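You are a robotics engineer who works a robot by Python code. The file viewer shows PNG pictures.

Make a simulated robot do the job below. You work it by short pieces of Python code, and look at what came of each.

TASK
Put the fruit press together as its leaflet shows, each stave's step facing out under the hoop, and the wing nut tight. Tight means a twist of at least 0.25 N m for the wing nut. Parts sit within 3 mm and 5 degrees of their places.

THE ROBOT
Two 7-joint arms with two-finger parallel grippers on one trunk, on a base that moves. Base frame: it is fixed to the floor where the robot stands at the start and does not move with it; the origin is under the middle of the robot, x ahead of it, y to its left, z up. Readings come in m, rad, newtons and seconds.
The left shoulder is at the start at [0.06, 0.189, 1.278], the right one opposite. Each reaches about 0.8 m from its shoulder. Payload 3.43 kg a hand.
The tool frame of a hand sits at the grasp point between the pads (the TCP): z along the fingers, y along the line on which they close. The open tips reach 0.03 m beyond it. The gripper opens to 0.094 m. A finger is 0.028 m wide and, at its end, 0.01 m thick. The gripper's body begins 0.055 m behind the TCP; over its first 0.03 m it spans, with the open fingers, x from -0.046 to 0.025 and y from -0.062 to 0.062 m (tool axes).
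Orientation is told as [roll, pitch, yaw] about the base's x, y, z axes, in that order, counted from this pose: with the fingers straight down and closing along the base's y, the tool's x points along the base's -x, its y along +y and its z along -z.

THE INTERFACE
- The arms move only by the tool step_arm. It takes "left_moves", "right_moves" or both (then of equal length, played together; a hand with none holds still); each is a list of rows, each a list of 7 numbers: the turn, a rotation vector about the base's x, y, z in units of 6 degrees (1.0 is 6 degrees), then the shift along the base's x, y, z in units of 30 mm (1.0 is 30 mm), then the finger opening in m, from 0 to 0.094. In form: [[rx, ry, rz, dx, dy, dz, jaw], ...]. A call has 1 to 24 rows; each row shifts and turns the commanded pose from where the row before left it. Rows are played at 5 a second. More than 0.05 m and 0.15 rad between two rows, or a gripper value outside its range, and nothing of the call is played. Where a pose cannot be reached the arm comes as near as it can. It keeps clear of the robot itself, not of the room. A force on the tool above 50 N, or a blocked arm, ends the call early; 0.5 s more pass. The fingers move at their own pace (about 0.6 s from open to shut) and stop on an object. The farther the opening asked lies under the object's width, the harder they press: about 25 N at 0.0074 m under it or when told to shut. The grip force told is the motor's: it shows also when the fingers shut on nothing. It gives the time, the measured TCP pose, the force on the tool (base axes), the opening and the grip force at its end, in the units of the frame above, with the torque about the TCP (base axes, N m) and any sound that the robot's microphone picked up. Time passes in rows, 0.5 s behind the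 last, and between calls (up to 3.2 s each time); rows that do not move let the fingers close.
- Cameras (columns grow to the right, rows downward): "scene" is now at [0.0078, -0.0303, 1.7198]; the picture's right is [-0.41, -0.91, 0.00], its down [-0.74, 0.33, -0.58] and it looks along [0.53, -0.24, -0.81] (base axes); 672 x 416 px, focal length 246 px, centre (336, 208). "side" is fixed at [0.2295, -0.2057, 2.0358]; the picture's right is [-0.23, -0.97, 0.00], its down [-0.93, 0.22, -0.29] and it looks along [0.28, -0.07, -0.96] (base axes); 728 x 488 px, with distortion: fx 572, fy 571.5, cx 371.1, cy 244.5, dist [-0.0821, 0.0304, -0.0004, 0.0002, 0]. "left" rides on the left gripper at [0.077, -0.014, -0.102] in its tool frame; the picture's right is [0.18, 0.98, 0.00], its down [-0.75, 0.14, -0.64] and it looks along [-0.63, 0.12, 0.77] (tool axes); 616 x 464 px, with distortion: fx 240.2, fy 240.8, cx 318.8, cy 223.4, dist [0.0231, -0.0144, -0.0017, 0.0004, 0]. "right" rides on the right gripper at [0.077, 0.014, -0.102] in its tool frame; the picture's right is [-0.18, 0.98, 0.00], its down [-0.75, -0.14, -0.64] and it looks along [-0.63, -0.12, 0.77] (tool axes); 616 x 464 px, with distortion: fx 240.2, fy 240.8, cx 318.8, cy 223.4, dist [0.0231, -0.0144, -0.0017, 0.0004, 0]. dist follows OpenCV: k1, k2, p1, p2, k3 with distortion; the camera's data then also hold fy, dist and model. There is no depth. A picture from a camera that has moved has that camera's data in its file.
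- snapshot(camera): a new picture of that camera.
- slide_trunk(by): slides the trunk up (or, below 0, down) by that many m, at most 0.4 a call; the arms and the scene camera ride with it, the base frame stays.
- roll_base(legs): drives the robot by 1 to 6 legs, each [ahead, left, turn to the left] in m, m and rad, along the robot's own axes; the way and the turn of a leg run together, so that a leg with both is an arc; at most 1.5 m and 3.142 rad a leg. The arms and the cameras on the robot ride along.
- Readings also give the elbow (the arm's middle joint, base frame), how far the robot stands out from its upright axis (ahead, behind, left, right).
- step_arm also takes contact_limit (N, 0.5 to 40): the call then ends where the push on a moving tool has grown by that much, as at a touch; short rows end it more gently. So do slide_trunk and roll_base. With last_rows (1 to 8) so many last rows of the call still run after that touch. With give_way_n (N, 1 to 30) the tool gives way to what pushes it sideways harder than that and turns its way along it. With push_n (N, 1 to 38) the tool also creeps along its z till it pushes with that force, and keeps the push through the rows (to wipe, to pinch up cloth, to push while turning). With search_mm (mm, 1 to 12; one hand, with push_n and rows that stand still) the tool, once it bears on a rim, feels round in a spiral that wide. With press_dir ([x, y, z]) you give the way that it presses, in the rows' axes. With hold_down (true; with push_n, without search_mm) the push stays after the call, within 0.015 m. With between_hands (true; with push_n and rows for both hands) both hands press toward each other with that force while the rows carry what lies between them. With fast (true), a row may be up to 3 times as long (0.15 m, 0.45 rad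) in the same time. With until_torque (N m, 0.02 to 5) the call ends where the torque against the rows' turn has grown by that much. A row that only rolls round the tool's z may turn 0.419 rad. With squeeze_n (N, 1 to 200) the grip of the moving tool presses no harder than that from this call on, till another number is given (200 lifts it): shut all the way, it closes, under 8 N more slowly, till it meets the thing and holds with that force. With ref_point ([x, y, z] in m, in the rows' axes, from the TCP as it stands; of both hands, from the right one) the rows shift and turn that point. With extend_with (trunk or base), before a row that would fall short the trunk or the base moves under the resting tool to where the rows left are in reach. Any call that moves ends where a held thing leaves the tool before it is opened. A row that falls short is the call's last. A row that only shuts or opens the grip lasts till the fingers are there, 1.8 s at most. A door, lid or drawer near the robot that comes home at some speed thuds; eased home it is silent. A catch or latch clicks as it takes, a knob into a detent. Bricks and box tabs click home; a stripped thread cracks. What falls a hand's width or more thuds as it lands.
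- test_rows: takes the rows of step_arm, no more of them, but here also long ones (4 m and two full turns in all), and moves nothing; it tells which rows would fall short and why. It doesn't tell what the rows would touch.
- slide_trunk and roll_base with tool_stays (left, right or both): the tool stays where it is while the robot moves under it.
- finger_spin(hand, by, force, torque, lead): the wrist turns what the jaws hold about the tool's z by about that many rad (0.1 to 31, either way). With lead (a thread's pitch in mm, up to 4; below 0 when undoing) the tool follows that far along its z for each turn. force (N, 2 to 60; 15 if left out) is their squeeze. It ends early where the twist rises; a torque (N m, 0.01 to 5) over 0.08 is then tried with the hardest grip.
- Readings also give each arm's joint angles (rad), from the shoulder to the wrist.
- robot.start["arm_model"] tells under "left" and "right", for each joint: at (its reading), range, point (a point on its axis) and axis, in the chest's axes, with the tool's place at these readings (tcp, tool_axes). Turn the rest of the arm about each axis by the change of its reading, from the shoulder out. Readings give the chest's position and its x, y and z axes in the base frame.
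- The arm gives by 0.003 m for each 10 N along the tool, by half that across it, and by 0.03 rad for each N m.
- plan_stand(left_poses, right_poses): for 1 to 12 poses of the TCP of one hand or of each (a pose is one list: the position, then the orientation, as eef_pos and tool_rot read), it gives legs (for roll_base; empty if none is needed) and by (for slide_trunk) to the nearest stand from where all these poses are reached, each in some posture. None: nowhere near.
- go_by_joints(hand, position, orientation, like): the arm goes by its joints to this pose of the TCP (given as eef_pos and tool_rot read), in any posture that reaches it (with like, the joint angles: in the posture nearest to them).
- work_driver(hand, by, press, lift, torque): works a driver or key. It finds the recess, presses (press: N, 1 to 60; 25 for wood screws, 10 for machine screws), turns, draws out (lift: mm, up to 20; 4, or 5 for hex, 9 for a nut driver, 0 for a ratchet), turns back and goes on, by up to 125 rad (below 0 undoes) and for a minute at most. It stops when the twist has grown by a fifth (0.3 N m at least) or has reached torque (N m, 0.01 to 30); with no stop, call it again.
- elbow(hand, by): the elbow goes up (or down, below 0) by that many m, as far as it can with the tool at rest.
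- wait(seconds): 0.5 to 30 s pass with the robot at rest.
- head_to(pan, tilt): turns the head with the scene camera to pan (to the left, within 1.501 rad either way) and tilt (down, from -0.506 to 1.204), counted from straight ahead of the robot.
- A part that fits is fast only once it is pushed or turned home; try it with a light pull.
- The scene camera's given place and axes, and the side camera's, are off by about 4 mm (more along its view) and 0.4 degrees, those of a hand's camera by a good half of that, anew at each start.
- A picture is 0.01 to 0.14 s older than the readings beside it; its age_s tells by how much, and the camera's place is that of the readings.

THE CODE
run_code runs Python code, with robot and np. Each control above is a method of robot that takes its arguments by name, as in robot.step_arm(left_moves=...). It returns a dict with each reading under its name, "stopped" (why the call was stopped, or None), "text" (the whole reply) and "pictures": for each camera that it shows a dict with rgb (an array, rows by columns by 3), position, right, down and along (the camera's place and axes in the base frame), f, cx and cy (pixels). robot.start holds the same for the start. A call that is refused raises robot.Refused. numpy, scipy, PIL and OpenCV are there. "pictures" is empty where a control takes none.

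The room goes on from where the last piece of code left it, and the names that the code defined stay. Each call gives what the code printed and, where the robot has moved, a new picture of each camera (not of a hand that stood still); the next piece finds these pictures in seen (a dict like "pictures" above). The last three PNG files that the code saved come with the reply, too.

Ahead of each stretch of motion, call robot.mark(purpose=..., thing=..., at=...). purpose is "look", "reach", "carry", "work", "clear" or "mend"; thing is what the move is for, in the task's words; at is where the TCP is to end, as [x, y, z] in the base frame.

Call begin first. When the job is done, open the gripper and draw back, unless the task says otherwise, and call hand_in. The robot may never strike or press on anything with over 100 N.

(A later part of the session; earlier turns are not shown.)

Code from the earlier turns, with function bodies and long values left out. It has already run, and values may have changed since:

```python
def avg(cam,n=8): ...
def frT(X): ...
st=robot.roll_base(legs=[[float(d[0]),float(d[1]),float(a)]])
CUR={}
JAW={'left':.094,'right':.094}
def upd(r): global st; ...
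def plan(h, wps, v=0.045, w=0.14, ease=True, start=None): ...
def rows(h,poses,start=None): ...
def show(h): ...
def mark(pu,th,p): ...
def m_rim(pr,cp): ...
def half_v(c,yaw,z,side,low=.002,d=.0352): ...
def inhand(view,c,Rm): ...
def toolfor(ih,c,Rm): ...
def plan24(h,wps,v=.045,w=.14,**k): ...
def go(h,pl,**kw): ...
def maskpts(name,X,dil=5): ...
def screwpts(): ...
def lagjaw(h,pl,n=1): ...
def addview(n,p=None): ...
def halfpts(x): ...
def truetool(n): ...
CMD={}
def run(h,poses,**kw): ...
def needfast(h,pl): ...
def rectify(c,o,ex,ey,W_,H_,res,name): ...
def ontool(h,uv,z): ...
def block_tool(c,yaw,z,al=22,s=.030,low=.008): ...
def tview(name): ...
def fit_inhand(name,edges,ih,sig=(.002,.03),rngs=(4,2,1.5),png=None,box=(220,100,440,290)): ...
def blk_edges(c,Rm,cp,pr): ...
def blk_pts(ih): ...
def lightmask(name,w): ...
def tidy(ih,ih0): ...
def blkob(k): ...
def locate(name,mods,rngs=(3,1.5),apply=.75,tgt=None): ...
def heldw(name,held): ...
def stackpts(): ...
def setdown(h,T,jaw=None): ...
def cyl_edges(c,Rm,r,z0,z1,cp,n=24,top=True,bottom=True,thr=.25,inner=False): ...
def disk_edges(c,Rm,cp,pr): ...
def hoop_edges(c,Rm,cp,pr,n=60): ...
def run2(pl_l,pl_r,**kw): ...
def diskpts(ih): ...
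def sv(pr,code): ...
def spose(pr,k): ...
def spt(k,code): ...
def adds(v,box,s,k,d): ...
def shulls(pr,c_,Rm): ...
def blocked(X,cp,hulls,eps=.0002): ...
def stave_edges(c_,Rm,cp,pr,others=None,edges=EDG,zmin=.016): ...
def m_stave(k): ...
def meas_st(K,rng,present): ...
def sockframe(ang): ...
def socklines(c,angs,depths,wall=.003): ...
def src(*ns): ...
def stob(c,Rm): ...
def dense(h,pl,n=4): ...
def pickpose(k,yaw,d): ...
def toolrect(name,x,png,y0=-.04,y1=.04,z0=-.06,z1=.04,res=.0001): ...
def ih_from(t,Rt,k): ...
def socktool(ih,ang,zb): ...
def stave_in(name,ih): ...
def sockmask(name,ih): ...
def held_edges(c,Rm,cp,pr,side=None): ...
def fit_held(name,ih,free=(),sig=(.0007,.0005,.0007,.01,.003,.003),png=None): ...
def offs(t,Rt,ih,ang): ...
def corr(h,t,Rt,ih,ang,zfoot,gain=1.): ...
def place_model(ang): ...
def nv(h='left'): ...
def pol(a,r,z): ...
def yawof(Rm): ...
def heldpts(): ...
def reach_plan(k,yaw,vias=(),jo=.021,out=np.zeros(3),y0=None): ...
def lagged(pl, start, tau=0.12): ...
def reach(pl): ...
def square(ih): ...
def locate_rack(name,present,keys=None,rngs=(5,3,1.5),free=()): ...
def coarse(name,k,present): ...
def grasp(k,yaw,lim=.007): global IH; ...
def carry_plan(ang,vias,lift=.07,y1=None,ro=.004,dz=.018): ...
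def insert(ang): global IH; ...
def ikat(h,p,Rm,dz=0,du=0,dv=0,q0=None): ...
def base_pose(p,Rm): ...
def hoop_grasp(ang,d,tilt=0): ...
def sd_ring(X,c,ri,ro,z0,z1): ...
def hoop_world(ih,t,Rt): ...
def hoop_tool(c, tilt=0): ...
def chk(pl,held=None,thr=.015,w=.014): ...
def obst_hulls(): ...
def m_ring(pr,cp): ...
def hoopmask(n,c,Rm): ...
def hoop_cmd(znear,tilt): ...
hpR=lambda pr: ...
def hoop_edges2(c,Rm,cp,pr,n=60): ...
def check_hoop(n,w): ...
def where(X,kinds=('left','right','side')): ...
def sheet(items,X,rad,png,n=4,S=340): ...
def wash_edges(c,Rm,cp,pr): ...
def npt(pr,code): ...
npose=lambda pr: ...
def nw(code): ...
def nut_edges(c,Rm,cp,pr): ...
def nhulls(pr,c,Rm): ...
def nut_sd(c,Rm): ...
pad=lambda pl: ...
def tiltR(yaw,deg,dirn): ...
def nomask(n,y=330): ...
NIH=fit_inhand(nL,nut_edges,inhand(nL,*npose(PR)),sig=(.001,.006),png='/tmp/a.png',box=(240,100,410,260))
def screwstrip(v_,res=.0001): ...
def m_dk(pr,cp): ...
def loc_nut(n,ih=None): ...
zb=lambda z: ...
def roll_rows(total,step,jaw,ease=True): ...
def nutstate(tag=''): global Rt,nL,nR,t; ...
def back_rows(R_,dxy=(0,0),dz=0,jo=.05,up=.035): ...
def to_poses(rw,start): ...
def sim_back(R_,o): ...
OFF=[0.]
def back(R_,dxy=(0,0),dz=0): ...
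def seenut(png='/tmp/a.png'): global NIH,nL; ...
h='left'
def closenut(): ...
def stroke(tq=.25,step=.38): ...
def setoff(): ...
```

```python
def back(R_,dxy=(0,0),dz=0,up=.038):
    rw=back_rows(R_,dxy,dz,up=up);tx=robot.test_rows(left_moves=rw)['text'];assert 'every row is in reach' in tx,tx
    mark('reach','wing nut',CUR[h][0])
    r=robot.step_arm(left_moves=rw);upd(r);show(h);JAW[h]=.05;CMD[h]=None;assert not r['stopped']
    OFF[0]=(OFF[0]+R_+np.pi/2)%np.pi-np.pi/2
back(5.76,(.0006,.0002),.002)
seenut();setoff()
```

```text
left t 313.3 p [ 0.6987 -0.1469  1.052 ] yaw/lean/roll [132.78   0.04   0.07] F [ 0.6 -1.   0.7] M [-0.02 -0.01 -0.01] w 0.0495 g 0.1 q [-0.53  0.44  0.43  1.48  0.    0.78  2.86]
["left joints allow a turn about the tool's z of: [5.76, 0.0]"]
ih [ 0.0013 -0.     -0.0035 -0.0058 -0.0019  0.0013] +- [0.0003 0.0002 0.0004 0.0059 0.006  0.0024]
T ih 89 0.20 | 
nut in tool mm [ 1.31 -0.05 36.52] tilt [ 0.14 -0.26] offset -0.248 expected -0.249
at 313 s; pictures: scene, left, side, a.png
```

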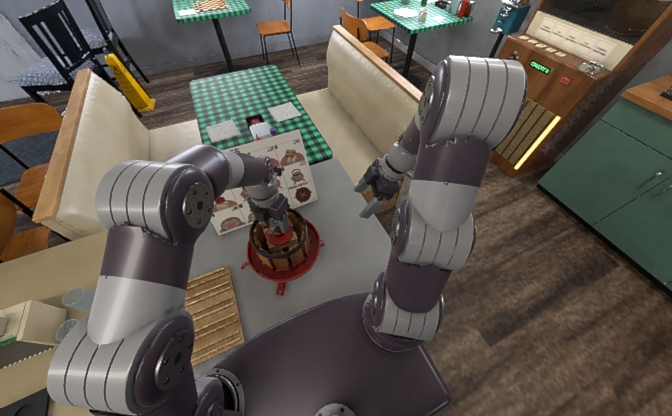

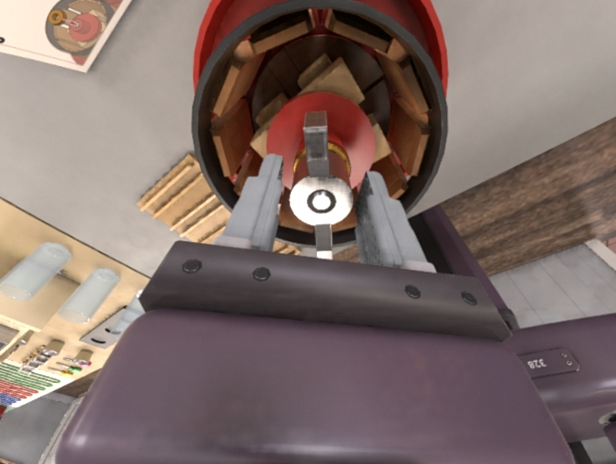

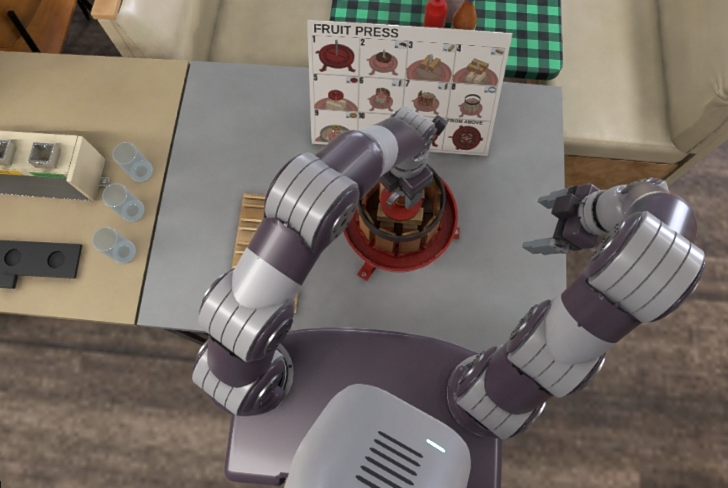

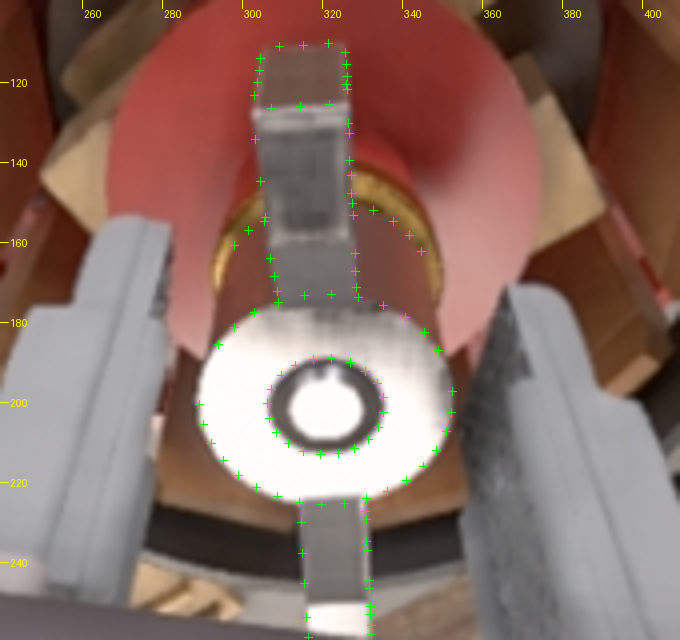

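```python
def closenut(dz=0):
    d=CUR[h][1]@np.array([NIH[0][0]-.0004,NIH[0][1],0.]);d[2]=0
    if np.linalg.norm(d)>.002:d*=.002/np.linalg.norm(d)
    d[2]=dz
    mark('reach','wing nut',CUR[h][0]+d)
    r=robot.step_arm(left_moves=[[0,0,0]+[float(x) for x in frT(d)/.03]+[0.0]]);upd(r);show(h);JAW[h]=0;CMD[h]=None
closenut(.001)
assert .034<st['left_gripper_width']<.037 and not st['stopped']
stroke(.15)
seenut();setoff()
nutstate('s6')
```

```text
left t 314.0 p [ 0.6996 -0.1473  1.0534] yaw/lean/roll [132.85   0.08   0.03] F [ 0.2  1.3 -0.1] M [-0.01 -0.04 -0.04] w 0.0346 g 24.8 q [-0.54  0.44  0.43  1.48  0.    0.79  2.86]
["left joints allow a turn about the tool's z of: [5.76, 0.0]"]
left t 317.9 p [ 0.7    -0.1467  1.0479] yaw/lean/roll [162.94   0.09  -0.01] F [-0.2  2.2  2.6] M [-0.11  0.03  0.04] w 0.0346 g 24.7 q [-0.54  0.45  0.44  1.47  0.    0.78 -2.9 ]
["left joints allow a turn about the tool's z of: [0.0, -5.76]"]
turned 5.758
ih [ 0.0007  0.0001 -0.0026 -0.0061 -0.0046 -0.0037] +- [0.0003 0.0002 0.0004 0.0054 0.0048 0.0027]
T ih 81 0.20 | 
nut in tool mm [ 0.72  0.06 37.4 ] tilt [ 0.29 -0.29] offset -0.252 expected -0.248
located [ 0.6993 -0.1472  1.0468] [162.94   0.19   0.01] vs read [-0.8 -0.5 -1.1] Lx90 dk 21 0.14 | Lx90 hp 25 0.49 | 
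s6    nut off [ 1.13 -0.31] z 1.0094 tilt [0.54 0.14]
at 318 s; pictures: scene, left, side, a.png, b.png
```

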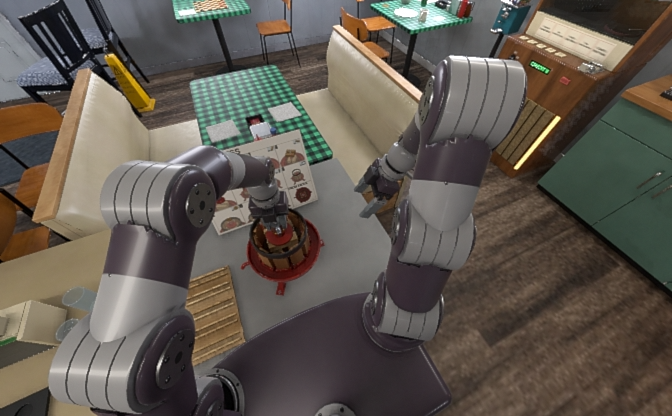

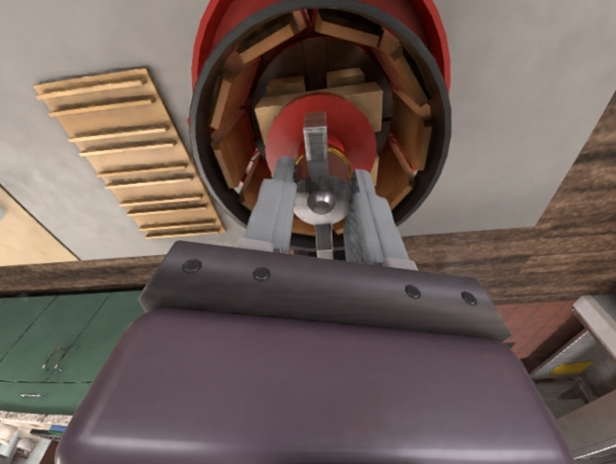

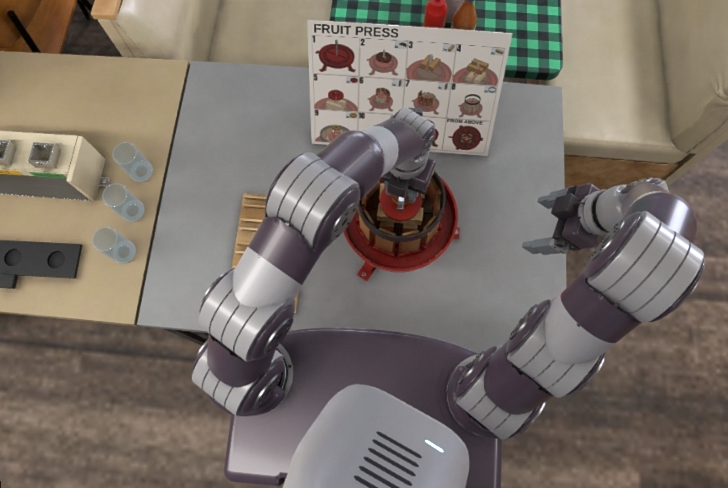

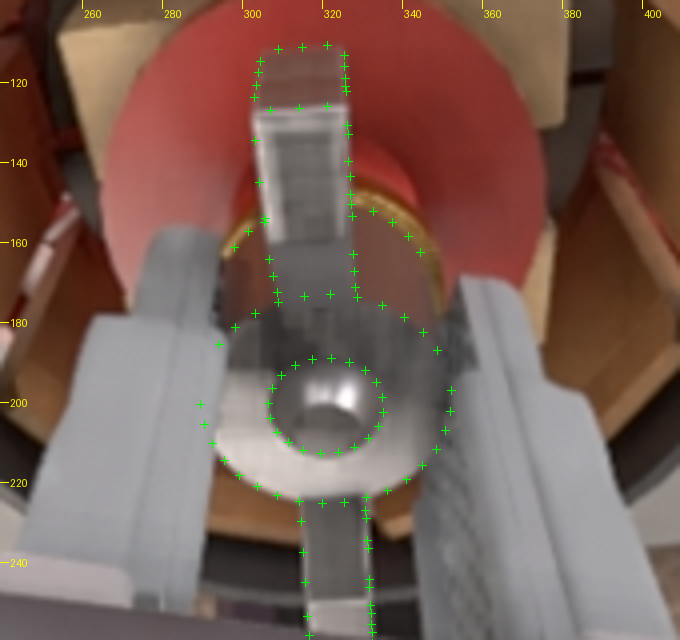

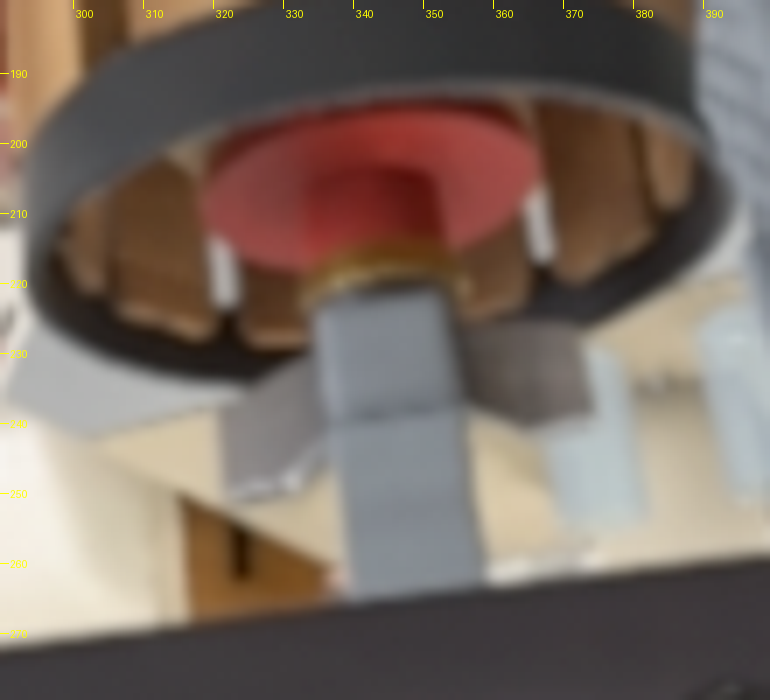

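```python
back(3.67,(-.0006,0),.0015)
seenut();setoff()
```

```text
left t 321.6 p [ 0.6992 -0.1488  1.0483] yaw/lean/roll [13.29 -0.13 -0.02] F [ 0.2 -0.4 -0.2] M [-0.02  0.03 -0.02] w 0.0497 g 0.0 q [-0.54  0.44  0.44  1.47  0.    0.78  0.77]
["left joints allow a turn about the tool's z of: [3.665, -2.094]"]
ih [-0.0005  0.0006 -0.0017  0.0012 -0.0041  0.0043] +- [0.0003 0.0002 0.0004 0.0066 0.0051 0.0032]
T ih 94 0.23 | 
nut in tool mm [-0.47  0.56 38.33] tilt [0.23 0.14] offset 0.281 expected 0.277
at 322 s; pictures: scene, left, side, a.png
```

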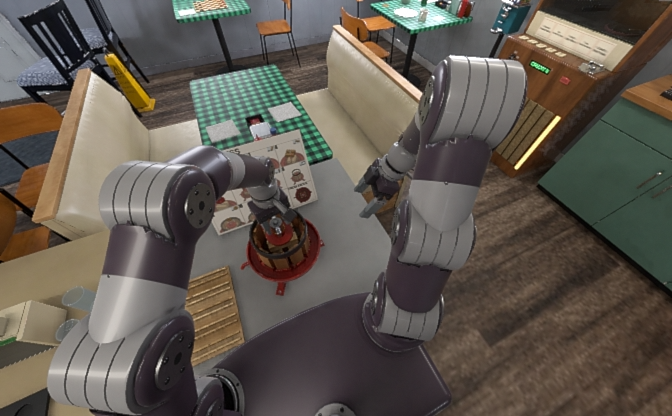

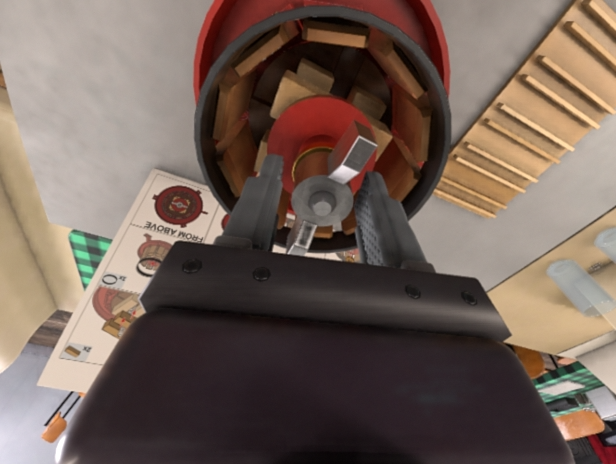

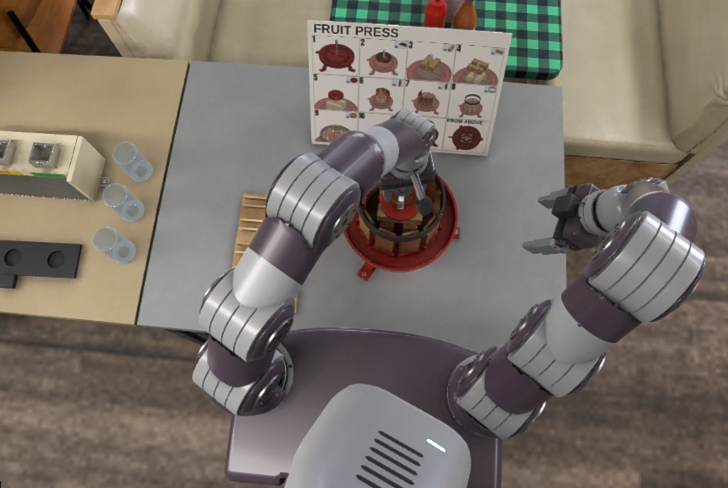

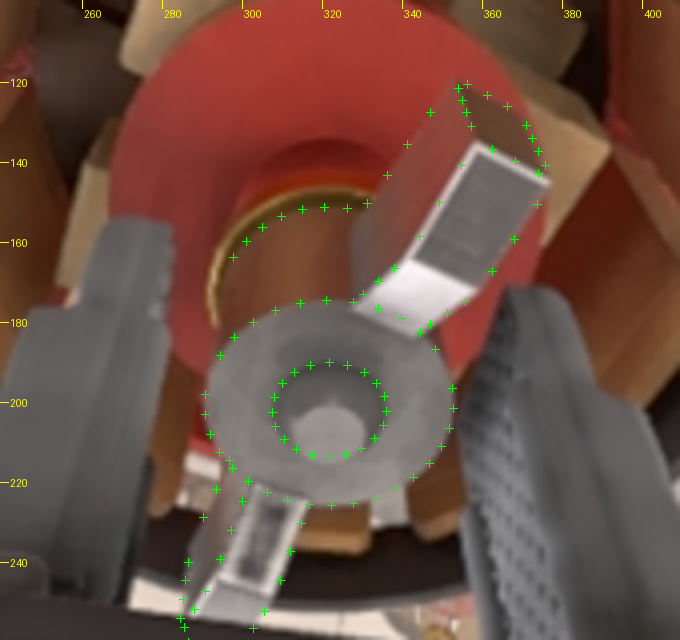

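```python
SIDE_PRE=avg('side');RIGHT_PRE=avg('right')
closenut(0)
assert .034<st['left_gripper_width']<.037 and not st['stopped']
q7=st['left_joint angles'][6];tot=q7+2.92
a=[.2,.33,.33,.3,.24,.18];a+=[(tot-sum(a))/18]*18
print(np.round(a,3))
mark('work','wing nut',CUR[h][0]-np.array([0,0,.003]))
r=robot.step_arm(left_moves=[[0,0,-x/np.radians(6),0,0,0,0] for x in a],push_n=4,until_torque=.15);upd(r);show(h)
print('turned',q7-st['left_joint angles'][6]);print(r['text'])
seenut();setoff();nutstate('s7')
```

```text
left t 322.4 p [ 0.7002 -0.1472  1.0486] yaw/lean/roll [13.34 -0.27  0.08] F [-2.9 -0.7  2.8] M [ 0.21  0.17 -0.05] w 0.0345 g 25.2 q [-0.53  0.45  0.44  1.47  0.    0.78  0.77]
["left joints allow a turn about the tool's z of: [3.665, -2.094]"]
[0.2   0.33  0.33  0.3   0.24  0.18  0.117 0.117 0.117 0.117 0.117 0.117 0.117 0.117 0.117 0.117 0.117 0.117 0.117 0.117 0.117 0.117 0.117 0.117]
left t 323.9 p [ 0.6994 -0.1475  1.0474] yaw/lean/roll [-47.67  -0.29  -0.12] F [ 0.7 -0.9 -0.6] M [-0.02  0.09 -0.02] w 0.0345 g 25.0 q [-0.54  0.45  0.44  1.47  0.    0.78 -0.29]
STOPPED stopped in row 6 (left hand): the torque grew by the amount asked; the commanded pose is now the measured one
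["left joints allow a turn about the tool's z of: [2.618, -3.316]", 'stopped in row 6 (left hand): the torque grew by the amount asked; the commanded pose is now the measured one']
turned 1.061
t: 323.9
left_eef_pos: [0.6206, -0.3543, 1.0481]
left_tool_rot: [-0.001, 0.006, -1.146]
left_contact_force: [0.4, -1.1, -0.6]
left_wrist_torque: [0.01, 0.09, -0.02]
left_gripper_width: 0.0345
left_grasp_force: 25.0
left_joint angles: [-0.536, 0.45, 0.445, 1.466, 0.0, 0.784, -0.293]
left_elbow: [0.4822, -0.193, 1.4205]
right_eef_pos: [0.4731, -0.5721, 1.1106]
right_tool_rot: [0.001, -0.469, 0.947]
right_contact_force: [0.7, 0.3, 0.3]
right_wrist_torque: [0.01, 0.0, 0.01]
right_gripper_width: 0.0798
right_grasp_force: 0.2
right_joint angles: [0.6, 0.374, -0.073, 2.222, 0.609, 0.862, -2.325]
right_elbow: [0.3072, -0.4978, 1.4957]
left joints allow a turn about the tool's z of: [2.618, -3.316]
trunk travel left (down, up): [-0.778, 0.212]
robot x, y, heading: [0.2214, -0.1897, -0.312]
stands out: [0.485, 0.259, 0.277, 0.432]
chest position: [0.2229, -0.193, 1.2056]
chest axes: [[0.9502, -0.3116, -0.0016], [0.3116, 0.9502, 0.0012], [0.0011, -0.0017, 1.0]]
head pan, tilt: [-0.421, 0.951]
stopped in row 6 (left hand): the torque grew by the amount asked; the commanded pose is now the measured one
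ih [ 0.0002 -0.0002 -0.0012  0.0034 -0.0086 -0.0309] +- [0.0003 0.0002 0.0004 0.0068 0.0059 0.0033]
T ih 75 0.29 | 
nut in tool mm [ 0.18 -0.17 38.81] tilt [0.49 0.26] offset 0.25 expected 0.281
located [ 0.6984 -0.1474  1.0457] [-47.67  -0.38  -0.15] vs read [-1.   0.  -1.7] Lx94 dk 22 0.22 | Lx94 hp 41 0.23 | 
s7    nut off [-0.76 -0.15] z 1.0069 tilt [0.22 0.36]
at 324 s; pictures: scene, left, side, a.png, b.png
```

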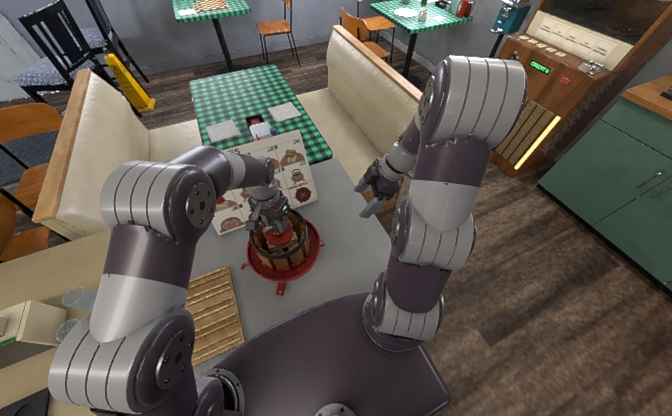

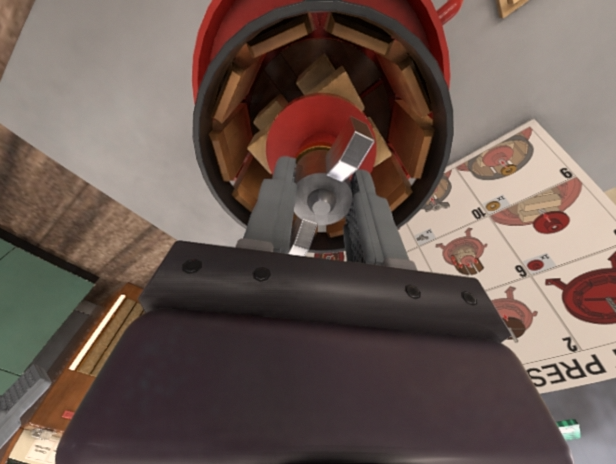

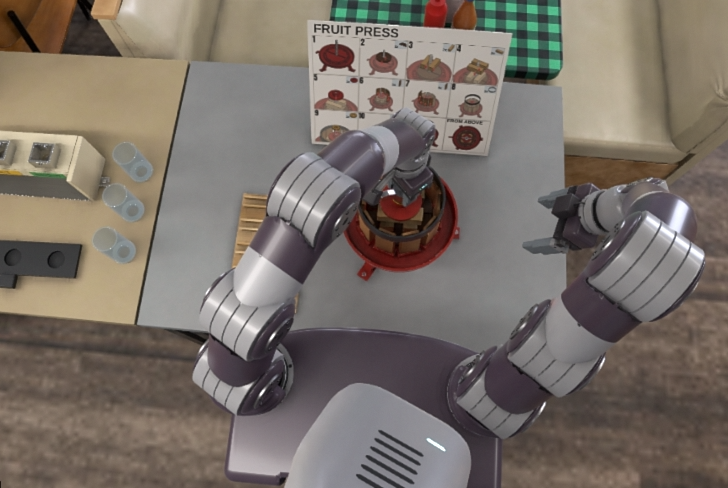

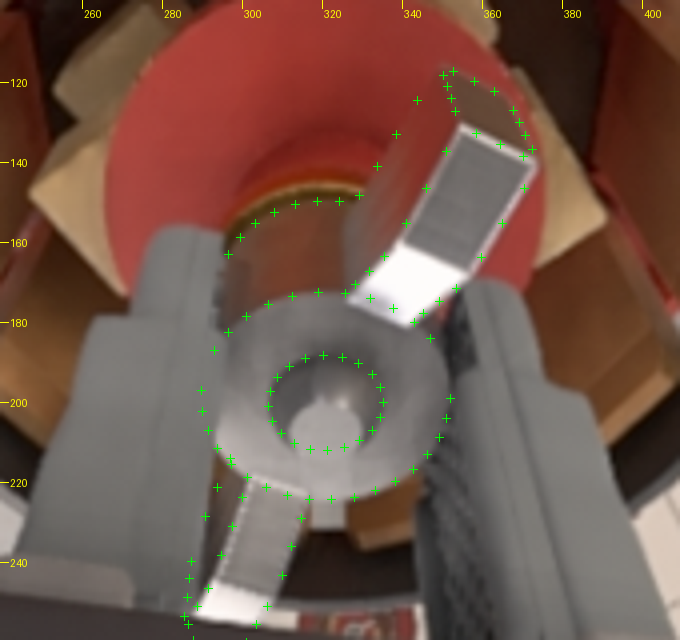

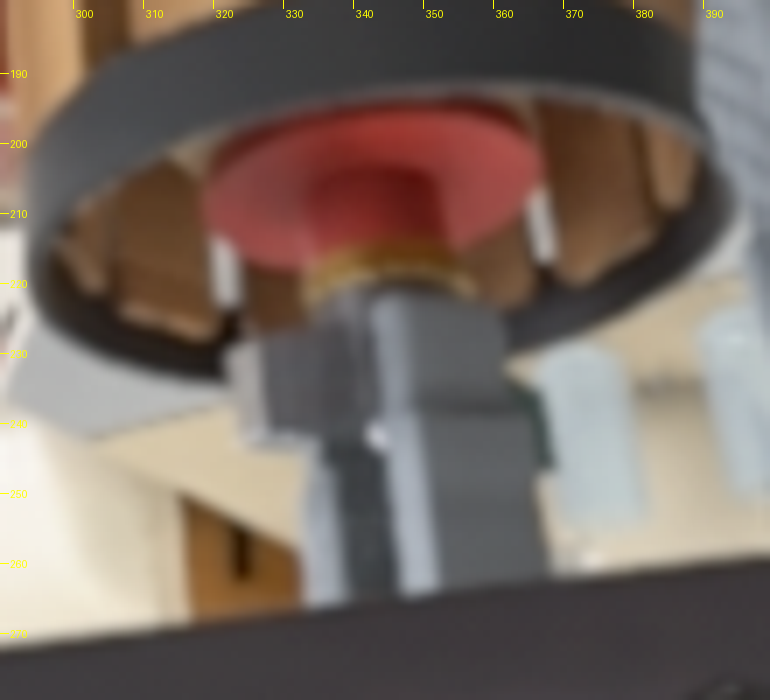

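```python
from PIL import Image
S2=avg('side');R2=avg('right')
def g(x): return (x['rgb'] if isinstance(x,dict) else x).astype(float)
A,B=g(SIDE_PRE),g(S2)
box=(335,150,475,290)
def crop(I,b,s): return np.array(Image.fromarray(np.clip(I,0,255).astype(np.uint8)).crop(b).resize(((b[2]-b[0])*s,(b[3]-b[1])*s),Image.BICUBIC))
Image.fromarray(np.hstack([crop(A,box,4),crop(B,box,4),crop(128+3*(B-A),box,4)])).save('/tmp/a.png')
A,B=g(RIGHT_PRE),g(R2);box=(250,90,430,270)
Image.fromarray(np.hstack([crop(A,box,3),crop(B,box,3),crop(128+3*(B-A),box,3)])).save('/tmp/b.png')
```

```text
at 324 s; pictures: a.png, b.png
```

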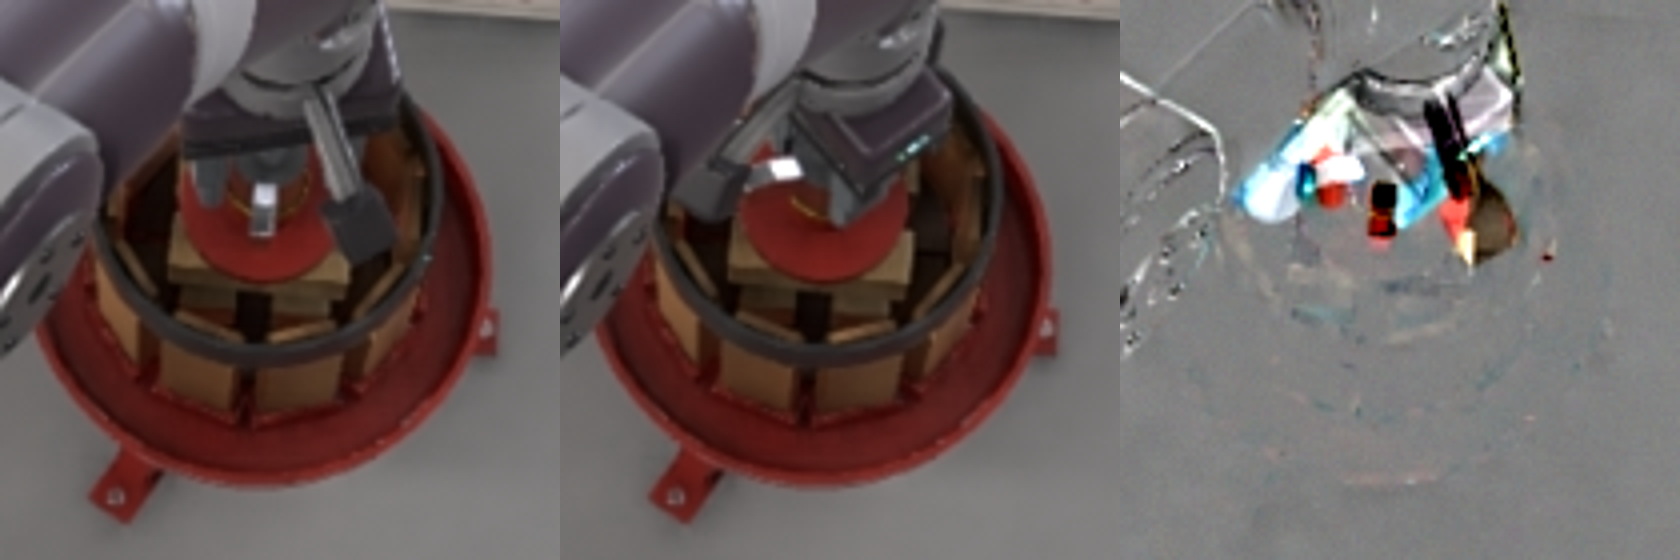

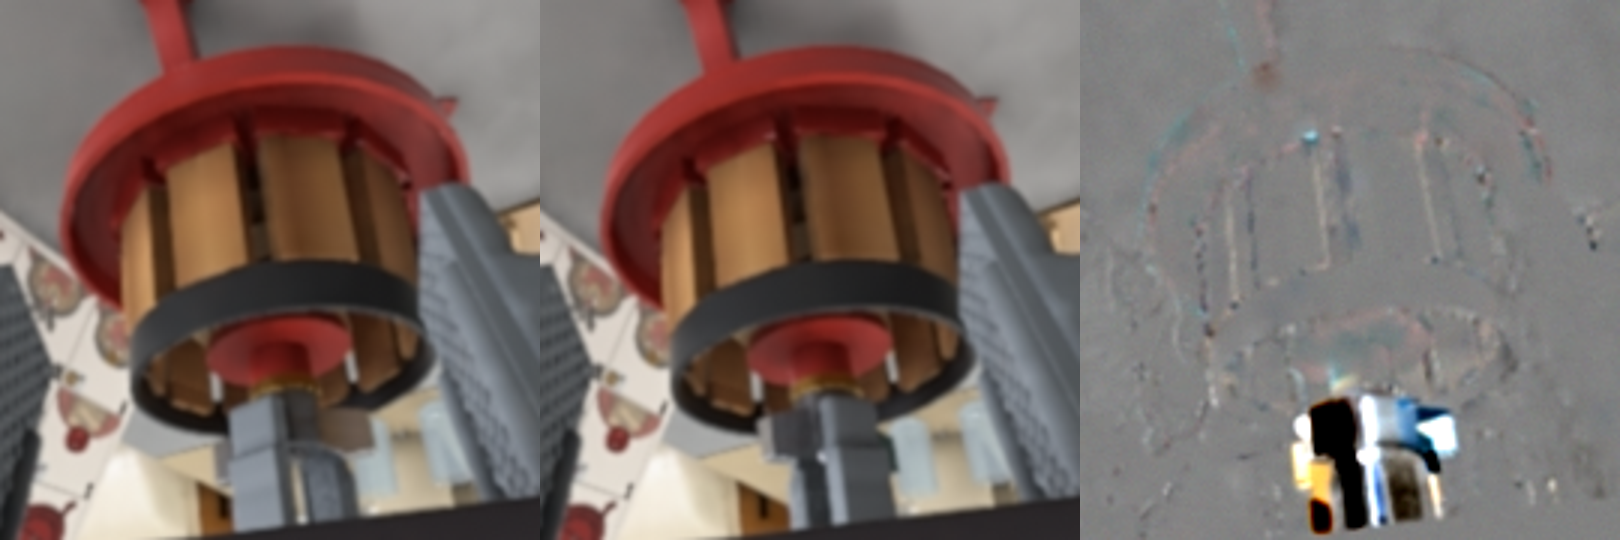

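```python
q7=st['left_joint angles'][6]
mark('work','wing nut',CUR[h][0])
x=.045
r=robot.step_arm(left_moves=[[0,0,-x/np.radians(6),0,0,-.006*x/2/np.pi/.03,0]]*24,until_torque=.36);upd(r);show(h)
print('turned',q7-st['left_joint angles'][6],r['left_wrist_torque'])
seenut();setoff();nutstate('s8')
```

```text
left t 324.7 p [ 0.6993 -0.1474  1.0475] yaw/lean/roll [-47.78  -0.43  -0.04] F [1.6 0.9 0.1] M [ 0.12 -0.15  0.04] w 0.0345 g 25.0 q [-0.54  0.45  0.44  1.46 -0.    0.79 -0.29]
STOPPED stopped in row 2 (left hand): the torque grew by the amount asked; the commanded pose is now the measured one
["left joints allow a turn about the tool's z of: [2.618, -3.316]", 'stopped in row 2 (left hand): the torque grew by the amount asked; the commanded pose is now the measured one']
turned -0.0030000000000000027 [0.07, -0.18, 0.04]
ih [ 0.0002 -0.0002 -0.0013  0.0053 -0.0079 -0.0036] +- [0.0003 0.0002 0.0004 0.0067 0.0057 0.0032]
T ih 75 0.28 | 
nut in tool mm [ 0.15 -0.18 38.68] tilt [0.45 0.38] offset 0.247 expected 0.25
located [ 0.6983 -0.1474  1.0458] [-47.78  -0.53  -0.06] vs read [-1.1  0.  -1.7] Lx97 dk 22 0.20 | Lx97 hp 41 0.28 | 
s8    nut off [-0.93  0.02] z 1.0071 tilt [0.37 0.23]
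at 325 s; pictures: scene, side, a.png, b.png
```

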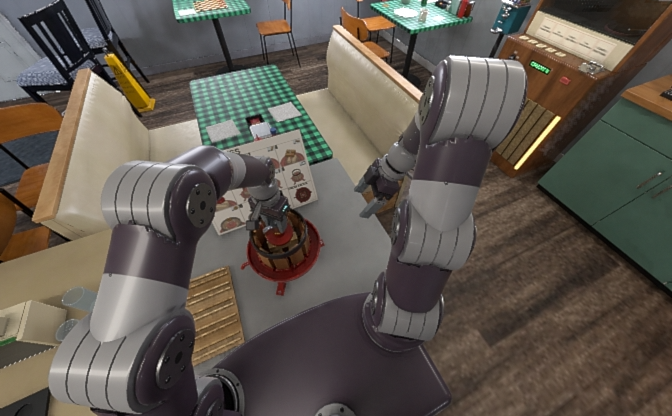

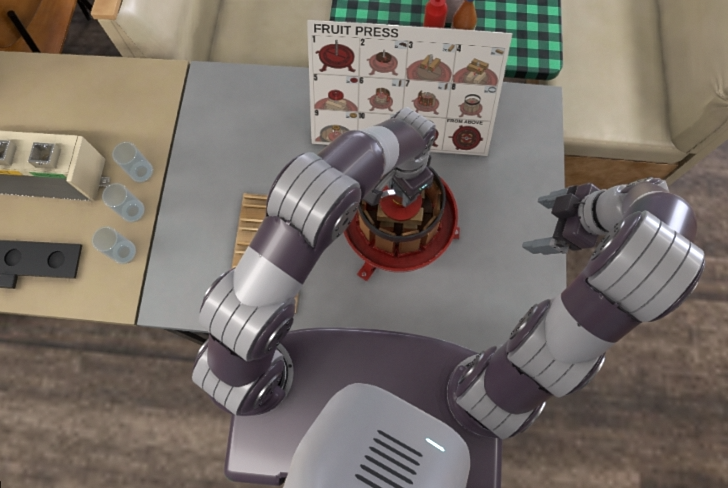

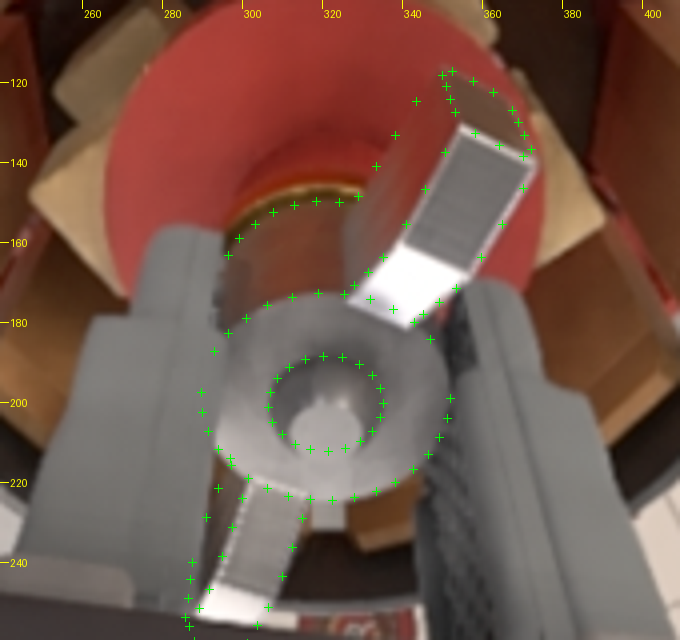

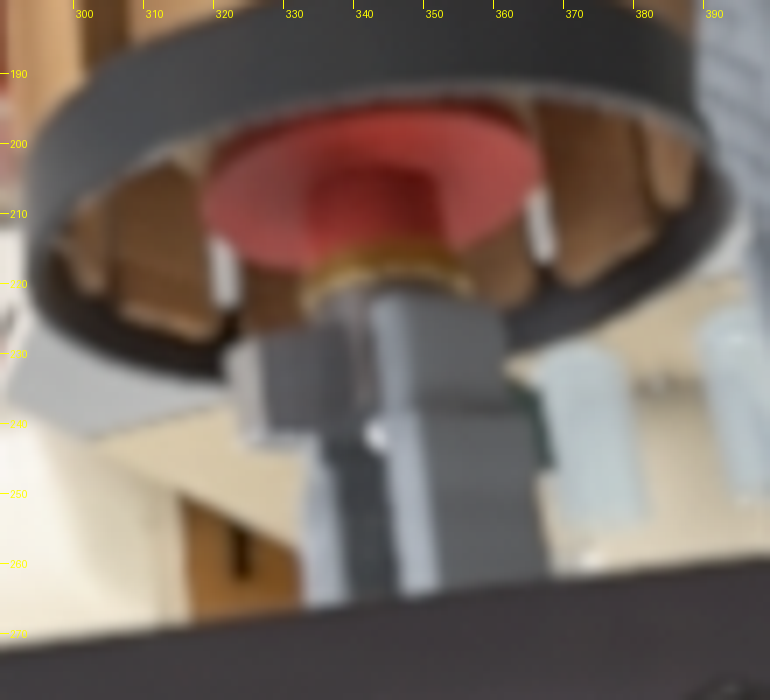

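```python
mark('work','wing nut',CUR[h][0])
r=robot.step_arm(left_moves=[[0,0,-.012/np.radians(6),0,0,0,0],[0,0,0,0,0,0,0],[0,0,0,0,0,0,0]]);upd(r);show(h)
print(r['left_wrist_torque'],r['left_joint angles'][6]);print([l for l in r['text'].split('\n') if 'mean' in l or 'sound' in l])
```

```text
left t 325.4 p [ 0.6993 -0.1474  1.0474] yaw/lean/roll [-47.8   -0.44  -0.05] F [ 2.  -2.8 -0.8] M [-0.21  0.19  0.16] w 0.0345 g 25.5 q [-0.54  0.45  0.44  1.47 -0.    0.79 -0.29]
['left_mean force: [0.89, -1.72, -0.01]', 'right_mean force: [0.04, 0.28, -0.01]', "left joints allow a turn about the tool's z of: [2.618, -3.316]"]
[-0.14, 0.24, 0.16] -0.293
['left_mean force: [0.89, -1.72, -0.01]', 'right_mean force: [0.04, 0.28, -0.01]']
at 325 s; pictures: scene, side
```

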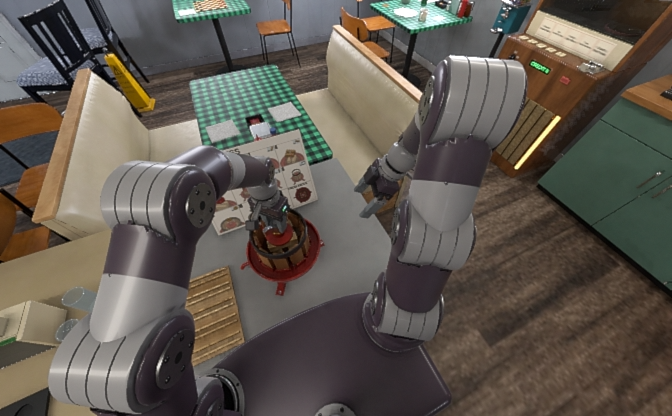

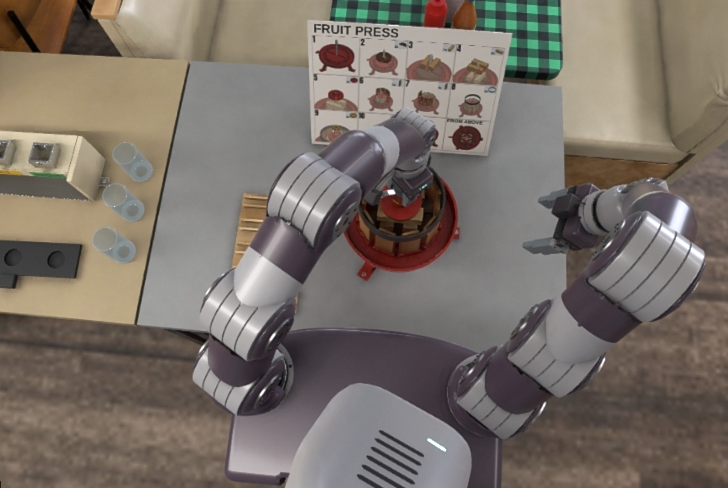

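```python
r=robot.step_arm(left_moves=[[0,0,-.016/np.radians(6),0,0,0,0],[0,0,0,0,0,0,0],[0,0,0,0,0,0,0]]);upd(r);show(h)
print(r['left_wrist_torque'],r['left_joint angles'][6]);print([l for l in r['text'].split('\n') if 'mean' in l or 'sound' in l])
seenut();nutstate('s9')
```

```text
left t 326.1 p [ 0.6997 -0.1478  1.0478] yaw/lean/roll [-48.63  -0.63  -0.05] F [-0.6  1.9  0.8] M [ 0.09 -0.08  0.45] w 0.0349 g 24.8 q [-0.54  0.46  0.44  1.46 -0.    0.79 -0.3 ]
['left_mean force: [0.08, 0.94, -0.04]', 'right_mean force: [-0.21, -0.06, -0.18]', "left joints allow a turn about the tool's z of: [2.618, -3.316]"]
[0.06, -0.1, 0.45] -0.302
['left_mean force: [0.08, 0.94, -0.04]', 'right_mean force: [-0.21, -0.06, -0.18]']
ih [ 0.0001 -0.0001 -0.0014  0.0036 -0.0106 -0.0102] +- [0.0003 0.0002 0.0004 0.0068 0.0059 0.0034]
T ih 80 0.32 | 
nut in tool mm [ 0.08 -0.14 38.65] tilt [0.6  0.27] offset 0.236 expected 0.247
located [ 0.6984 -0.1474  1.0458] [-48.63  -0.75  -0.1 ] vs read [-1.3  0.4 -2. ] Lx100 dk 23 0.29 | Lx100 hp 40 0.22 | 
s9    nut off [-0.87  0.03] z 1.0072 tilt [0.38 0.13]
at 326 s; pictures: scene, side, a.png, b.png
```

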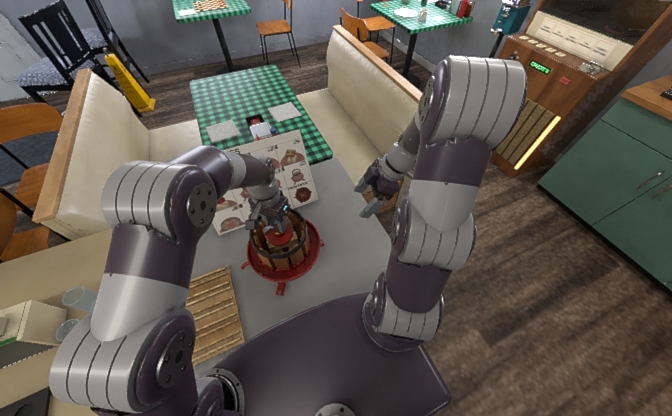

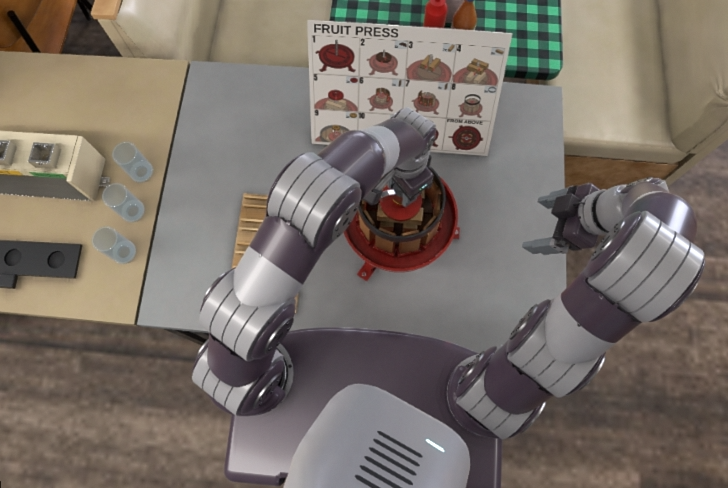

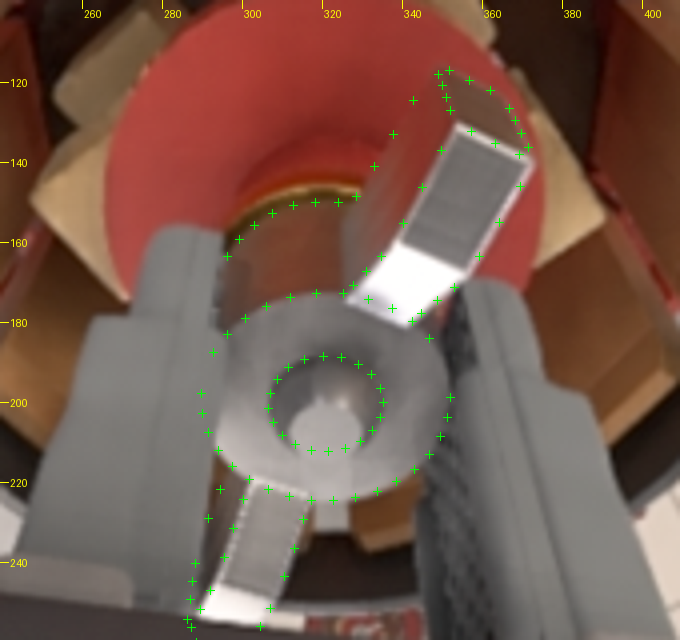

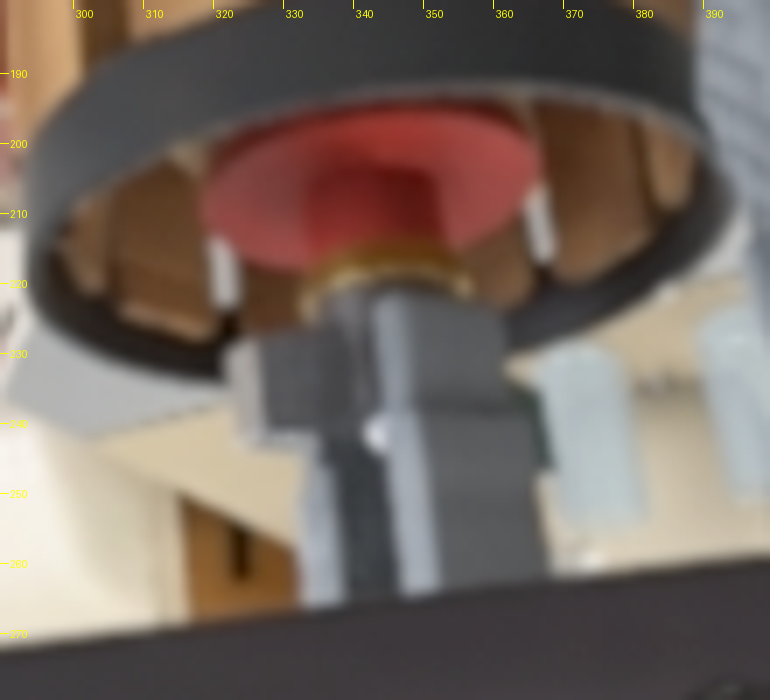

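```python
p,Rm=CUR[h];JAW[h]=.056;CMD[h]=None
pe=np.array([.62,.07,1.11])
pl=[(p,Rm,.056)]+plan(h,[(p+[0,0,.062],Rm,.056,.012),(pe,Rm,.07)],v=.04)
tx=robot.test_rows(left_moves=rows(h,pl))['text'];print(tx)
for x in pl:print(x[0].round(3),round(x[2],3))
assert 'every row is in reach' in tx
mark('clear','wing nut',pe)
r=run(h,pl)
```

```text
every row is in reach
[ 0.7   -0.148  1.048] 0.056
[ 0.7   -0.148  1.071] 0.056
[ 0.698 -0.144  1.108] 0.056
[ 0.685 -0.109  1.11 ] 0.059
[ 0.672 -0.073  1.11 ] 0.061
[ 0.659 -0.037  1.11 ] 0.063
[ 0.646 -0.002  1.11 ] 0.065
[0.633 0.034 1.11 ] 0.068
[0.624 0.059 1.11 ] 0.069
[0.62 0.07 1.11] 0.07
left t 329.0 p [0.6191 0.0677 1.1095] yaw/lean/roll [-49.65  -0.1   -0.13] F [-0.1  0.4 -0.2] M [-0.01  0.01 -0.01] w 0.07 g 0.0 q [-0.01 -0.09  0.52  1.99  0.    0.73 -0.85]
["left joints allow a turn about the tool's z of: [2.094, -3.84]"]
  err mm [-0.9 -2.3 -0.5] deg [-0.45 -0.29 -1.01]
at 329 s; pictures: scene, left, side
```

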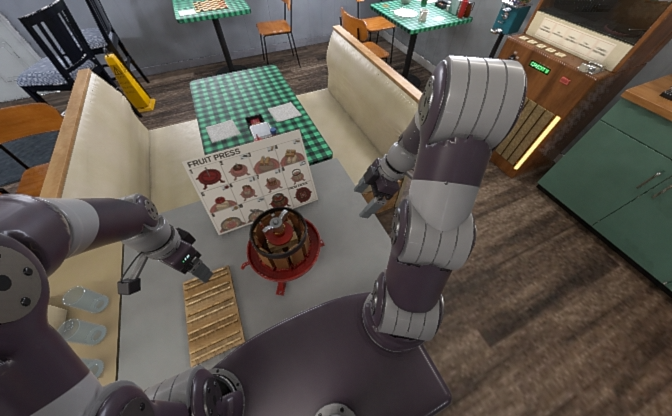

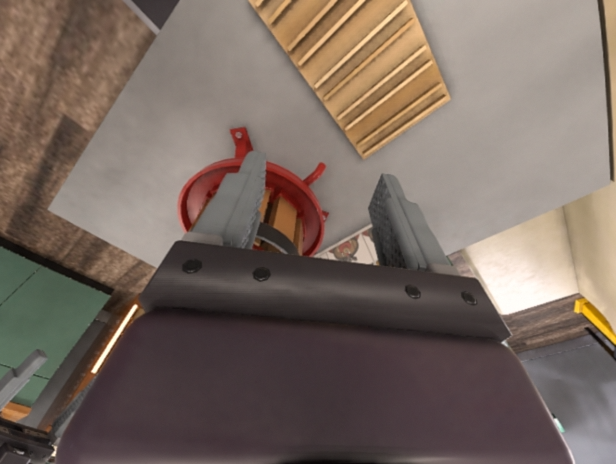

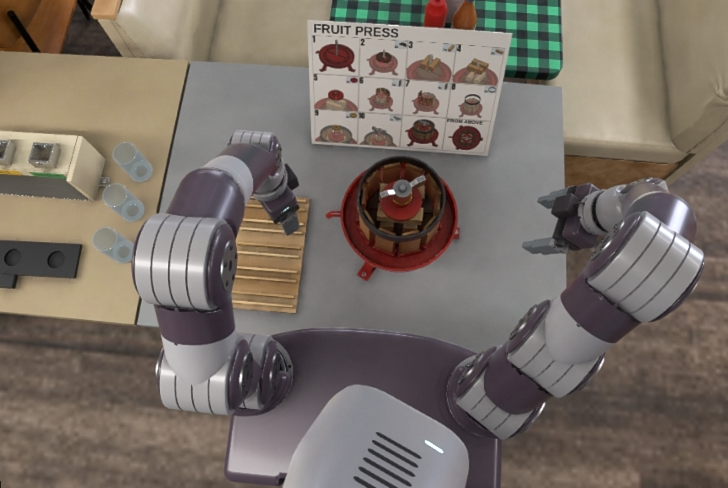

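```python
S3=g(avg('side'));R3=g(avg('right'))
gm=lambda I:255*(np.clip(I,0,255)/255)**.75
Image.fromarray(crop(gm(S3),(300,15,520,290),5)).save('/tmp/a.png')
Image.fromarray(crop(gm(R3)[::-1,::-1],(616-430,464-280,616-250,464-90),6)).save('/tmp/b.png')
A=g(SIDE_PRE);box=(335,150,475,290)
Image.fromarray(np.hstack([crop(gm(A),box,4),crop(gm(S3),box,4),crop(128+3*(S3-A),box,4)])).save('/tmp/c.png')
```

```text
at 329 s; pictures: a.png, b.png, c.png
```

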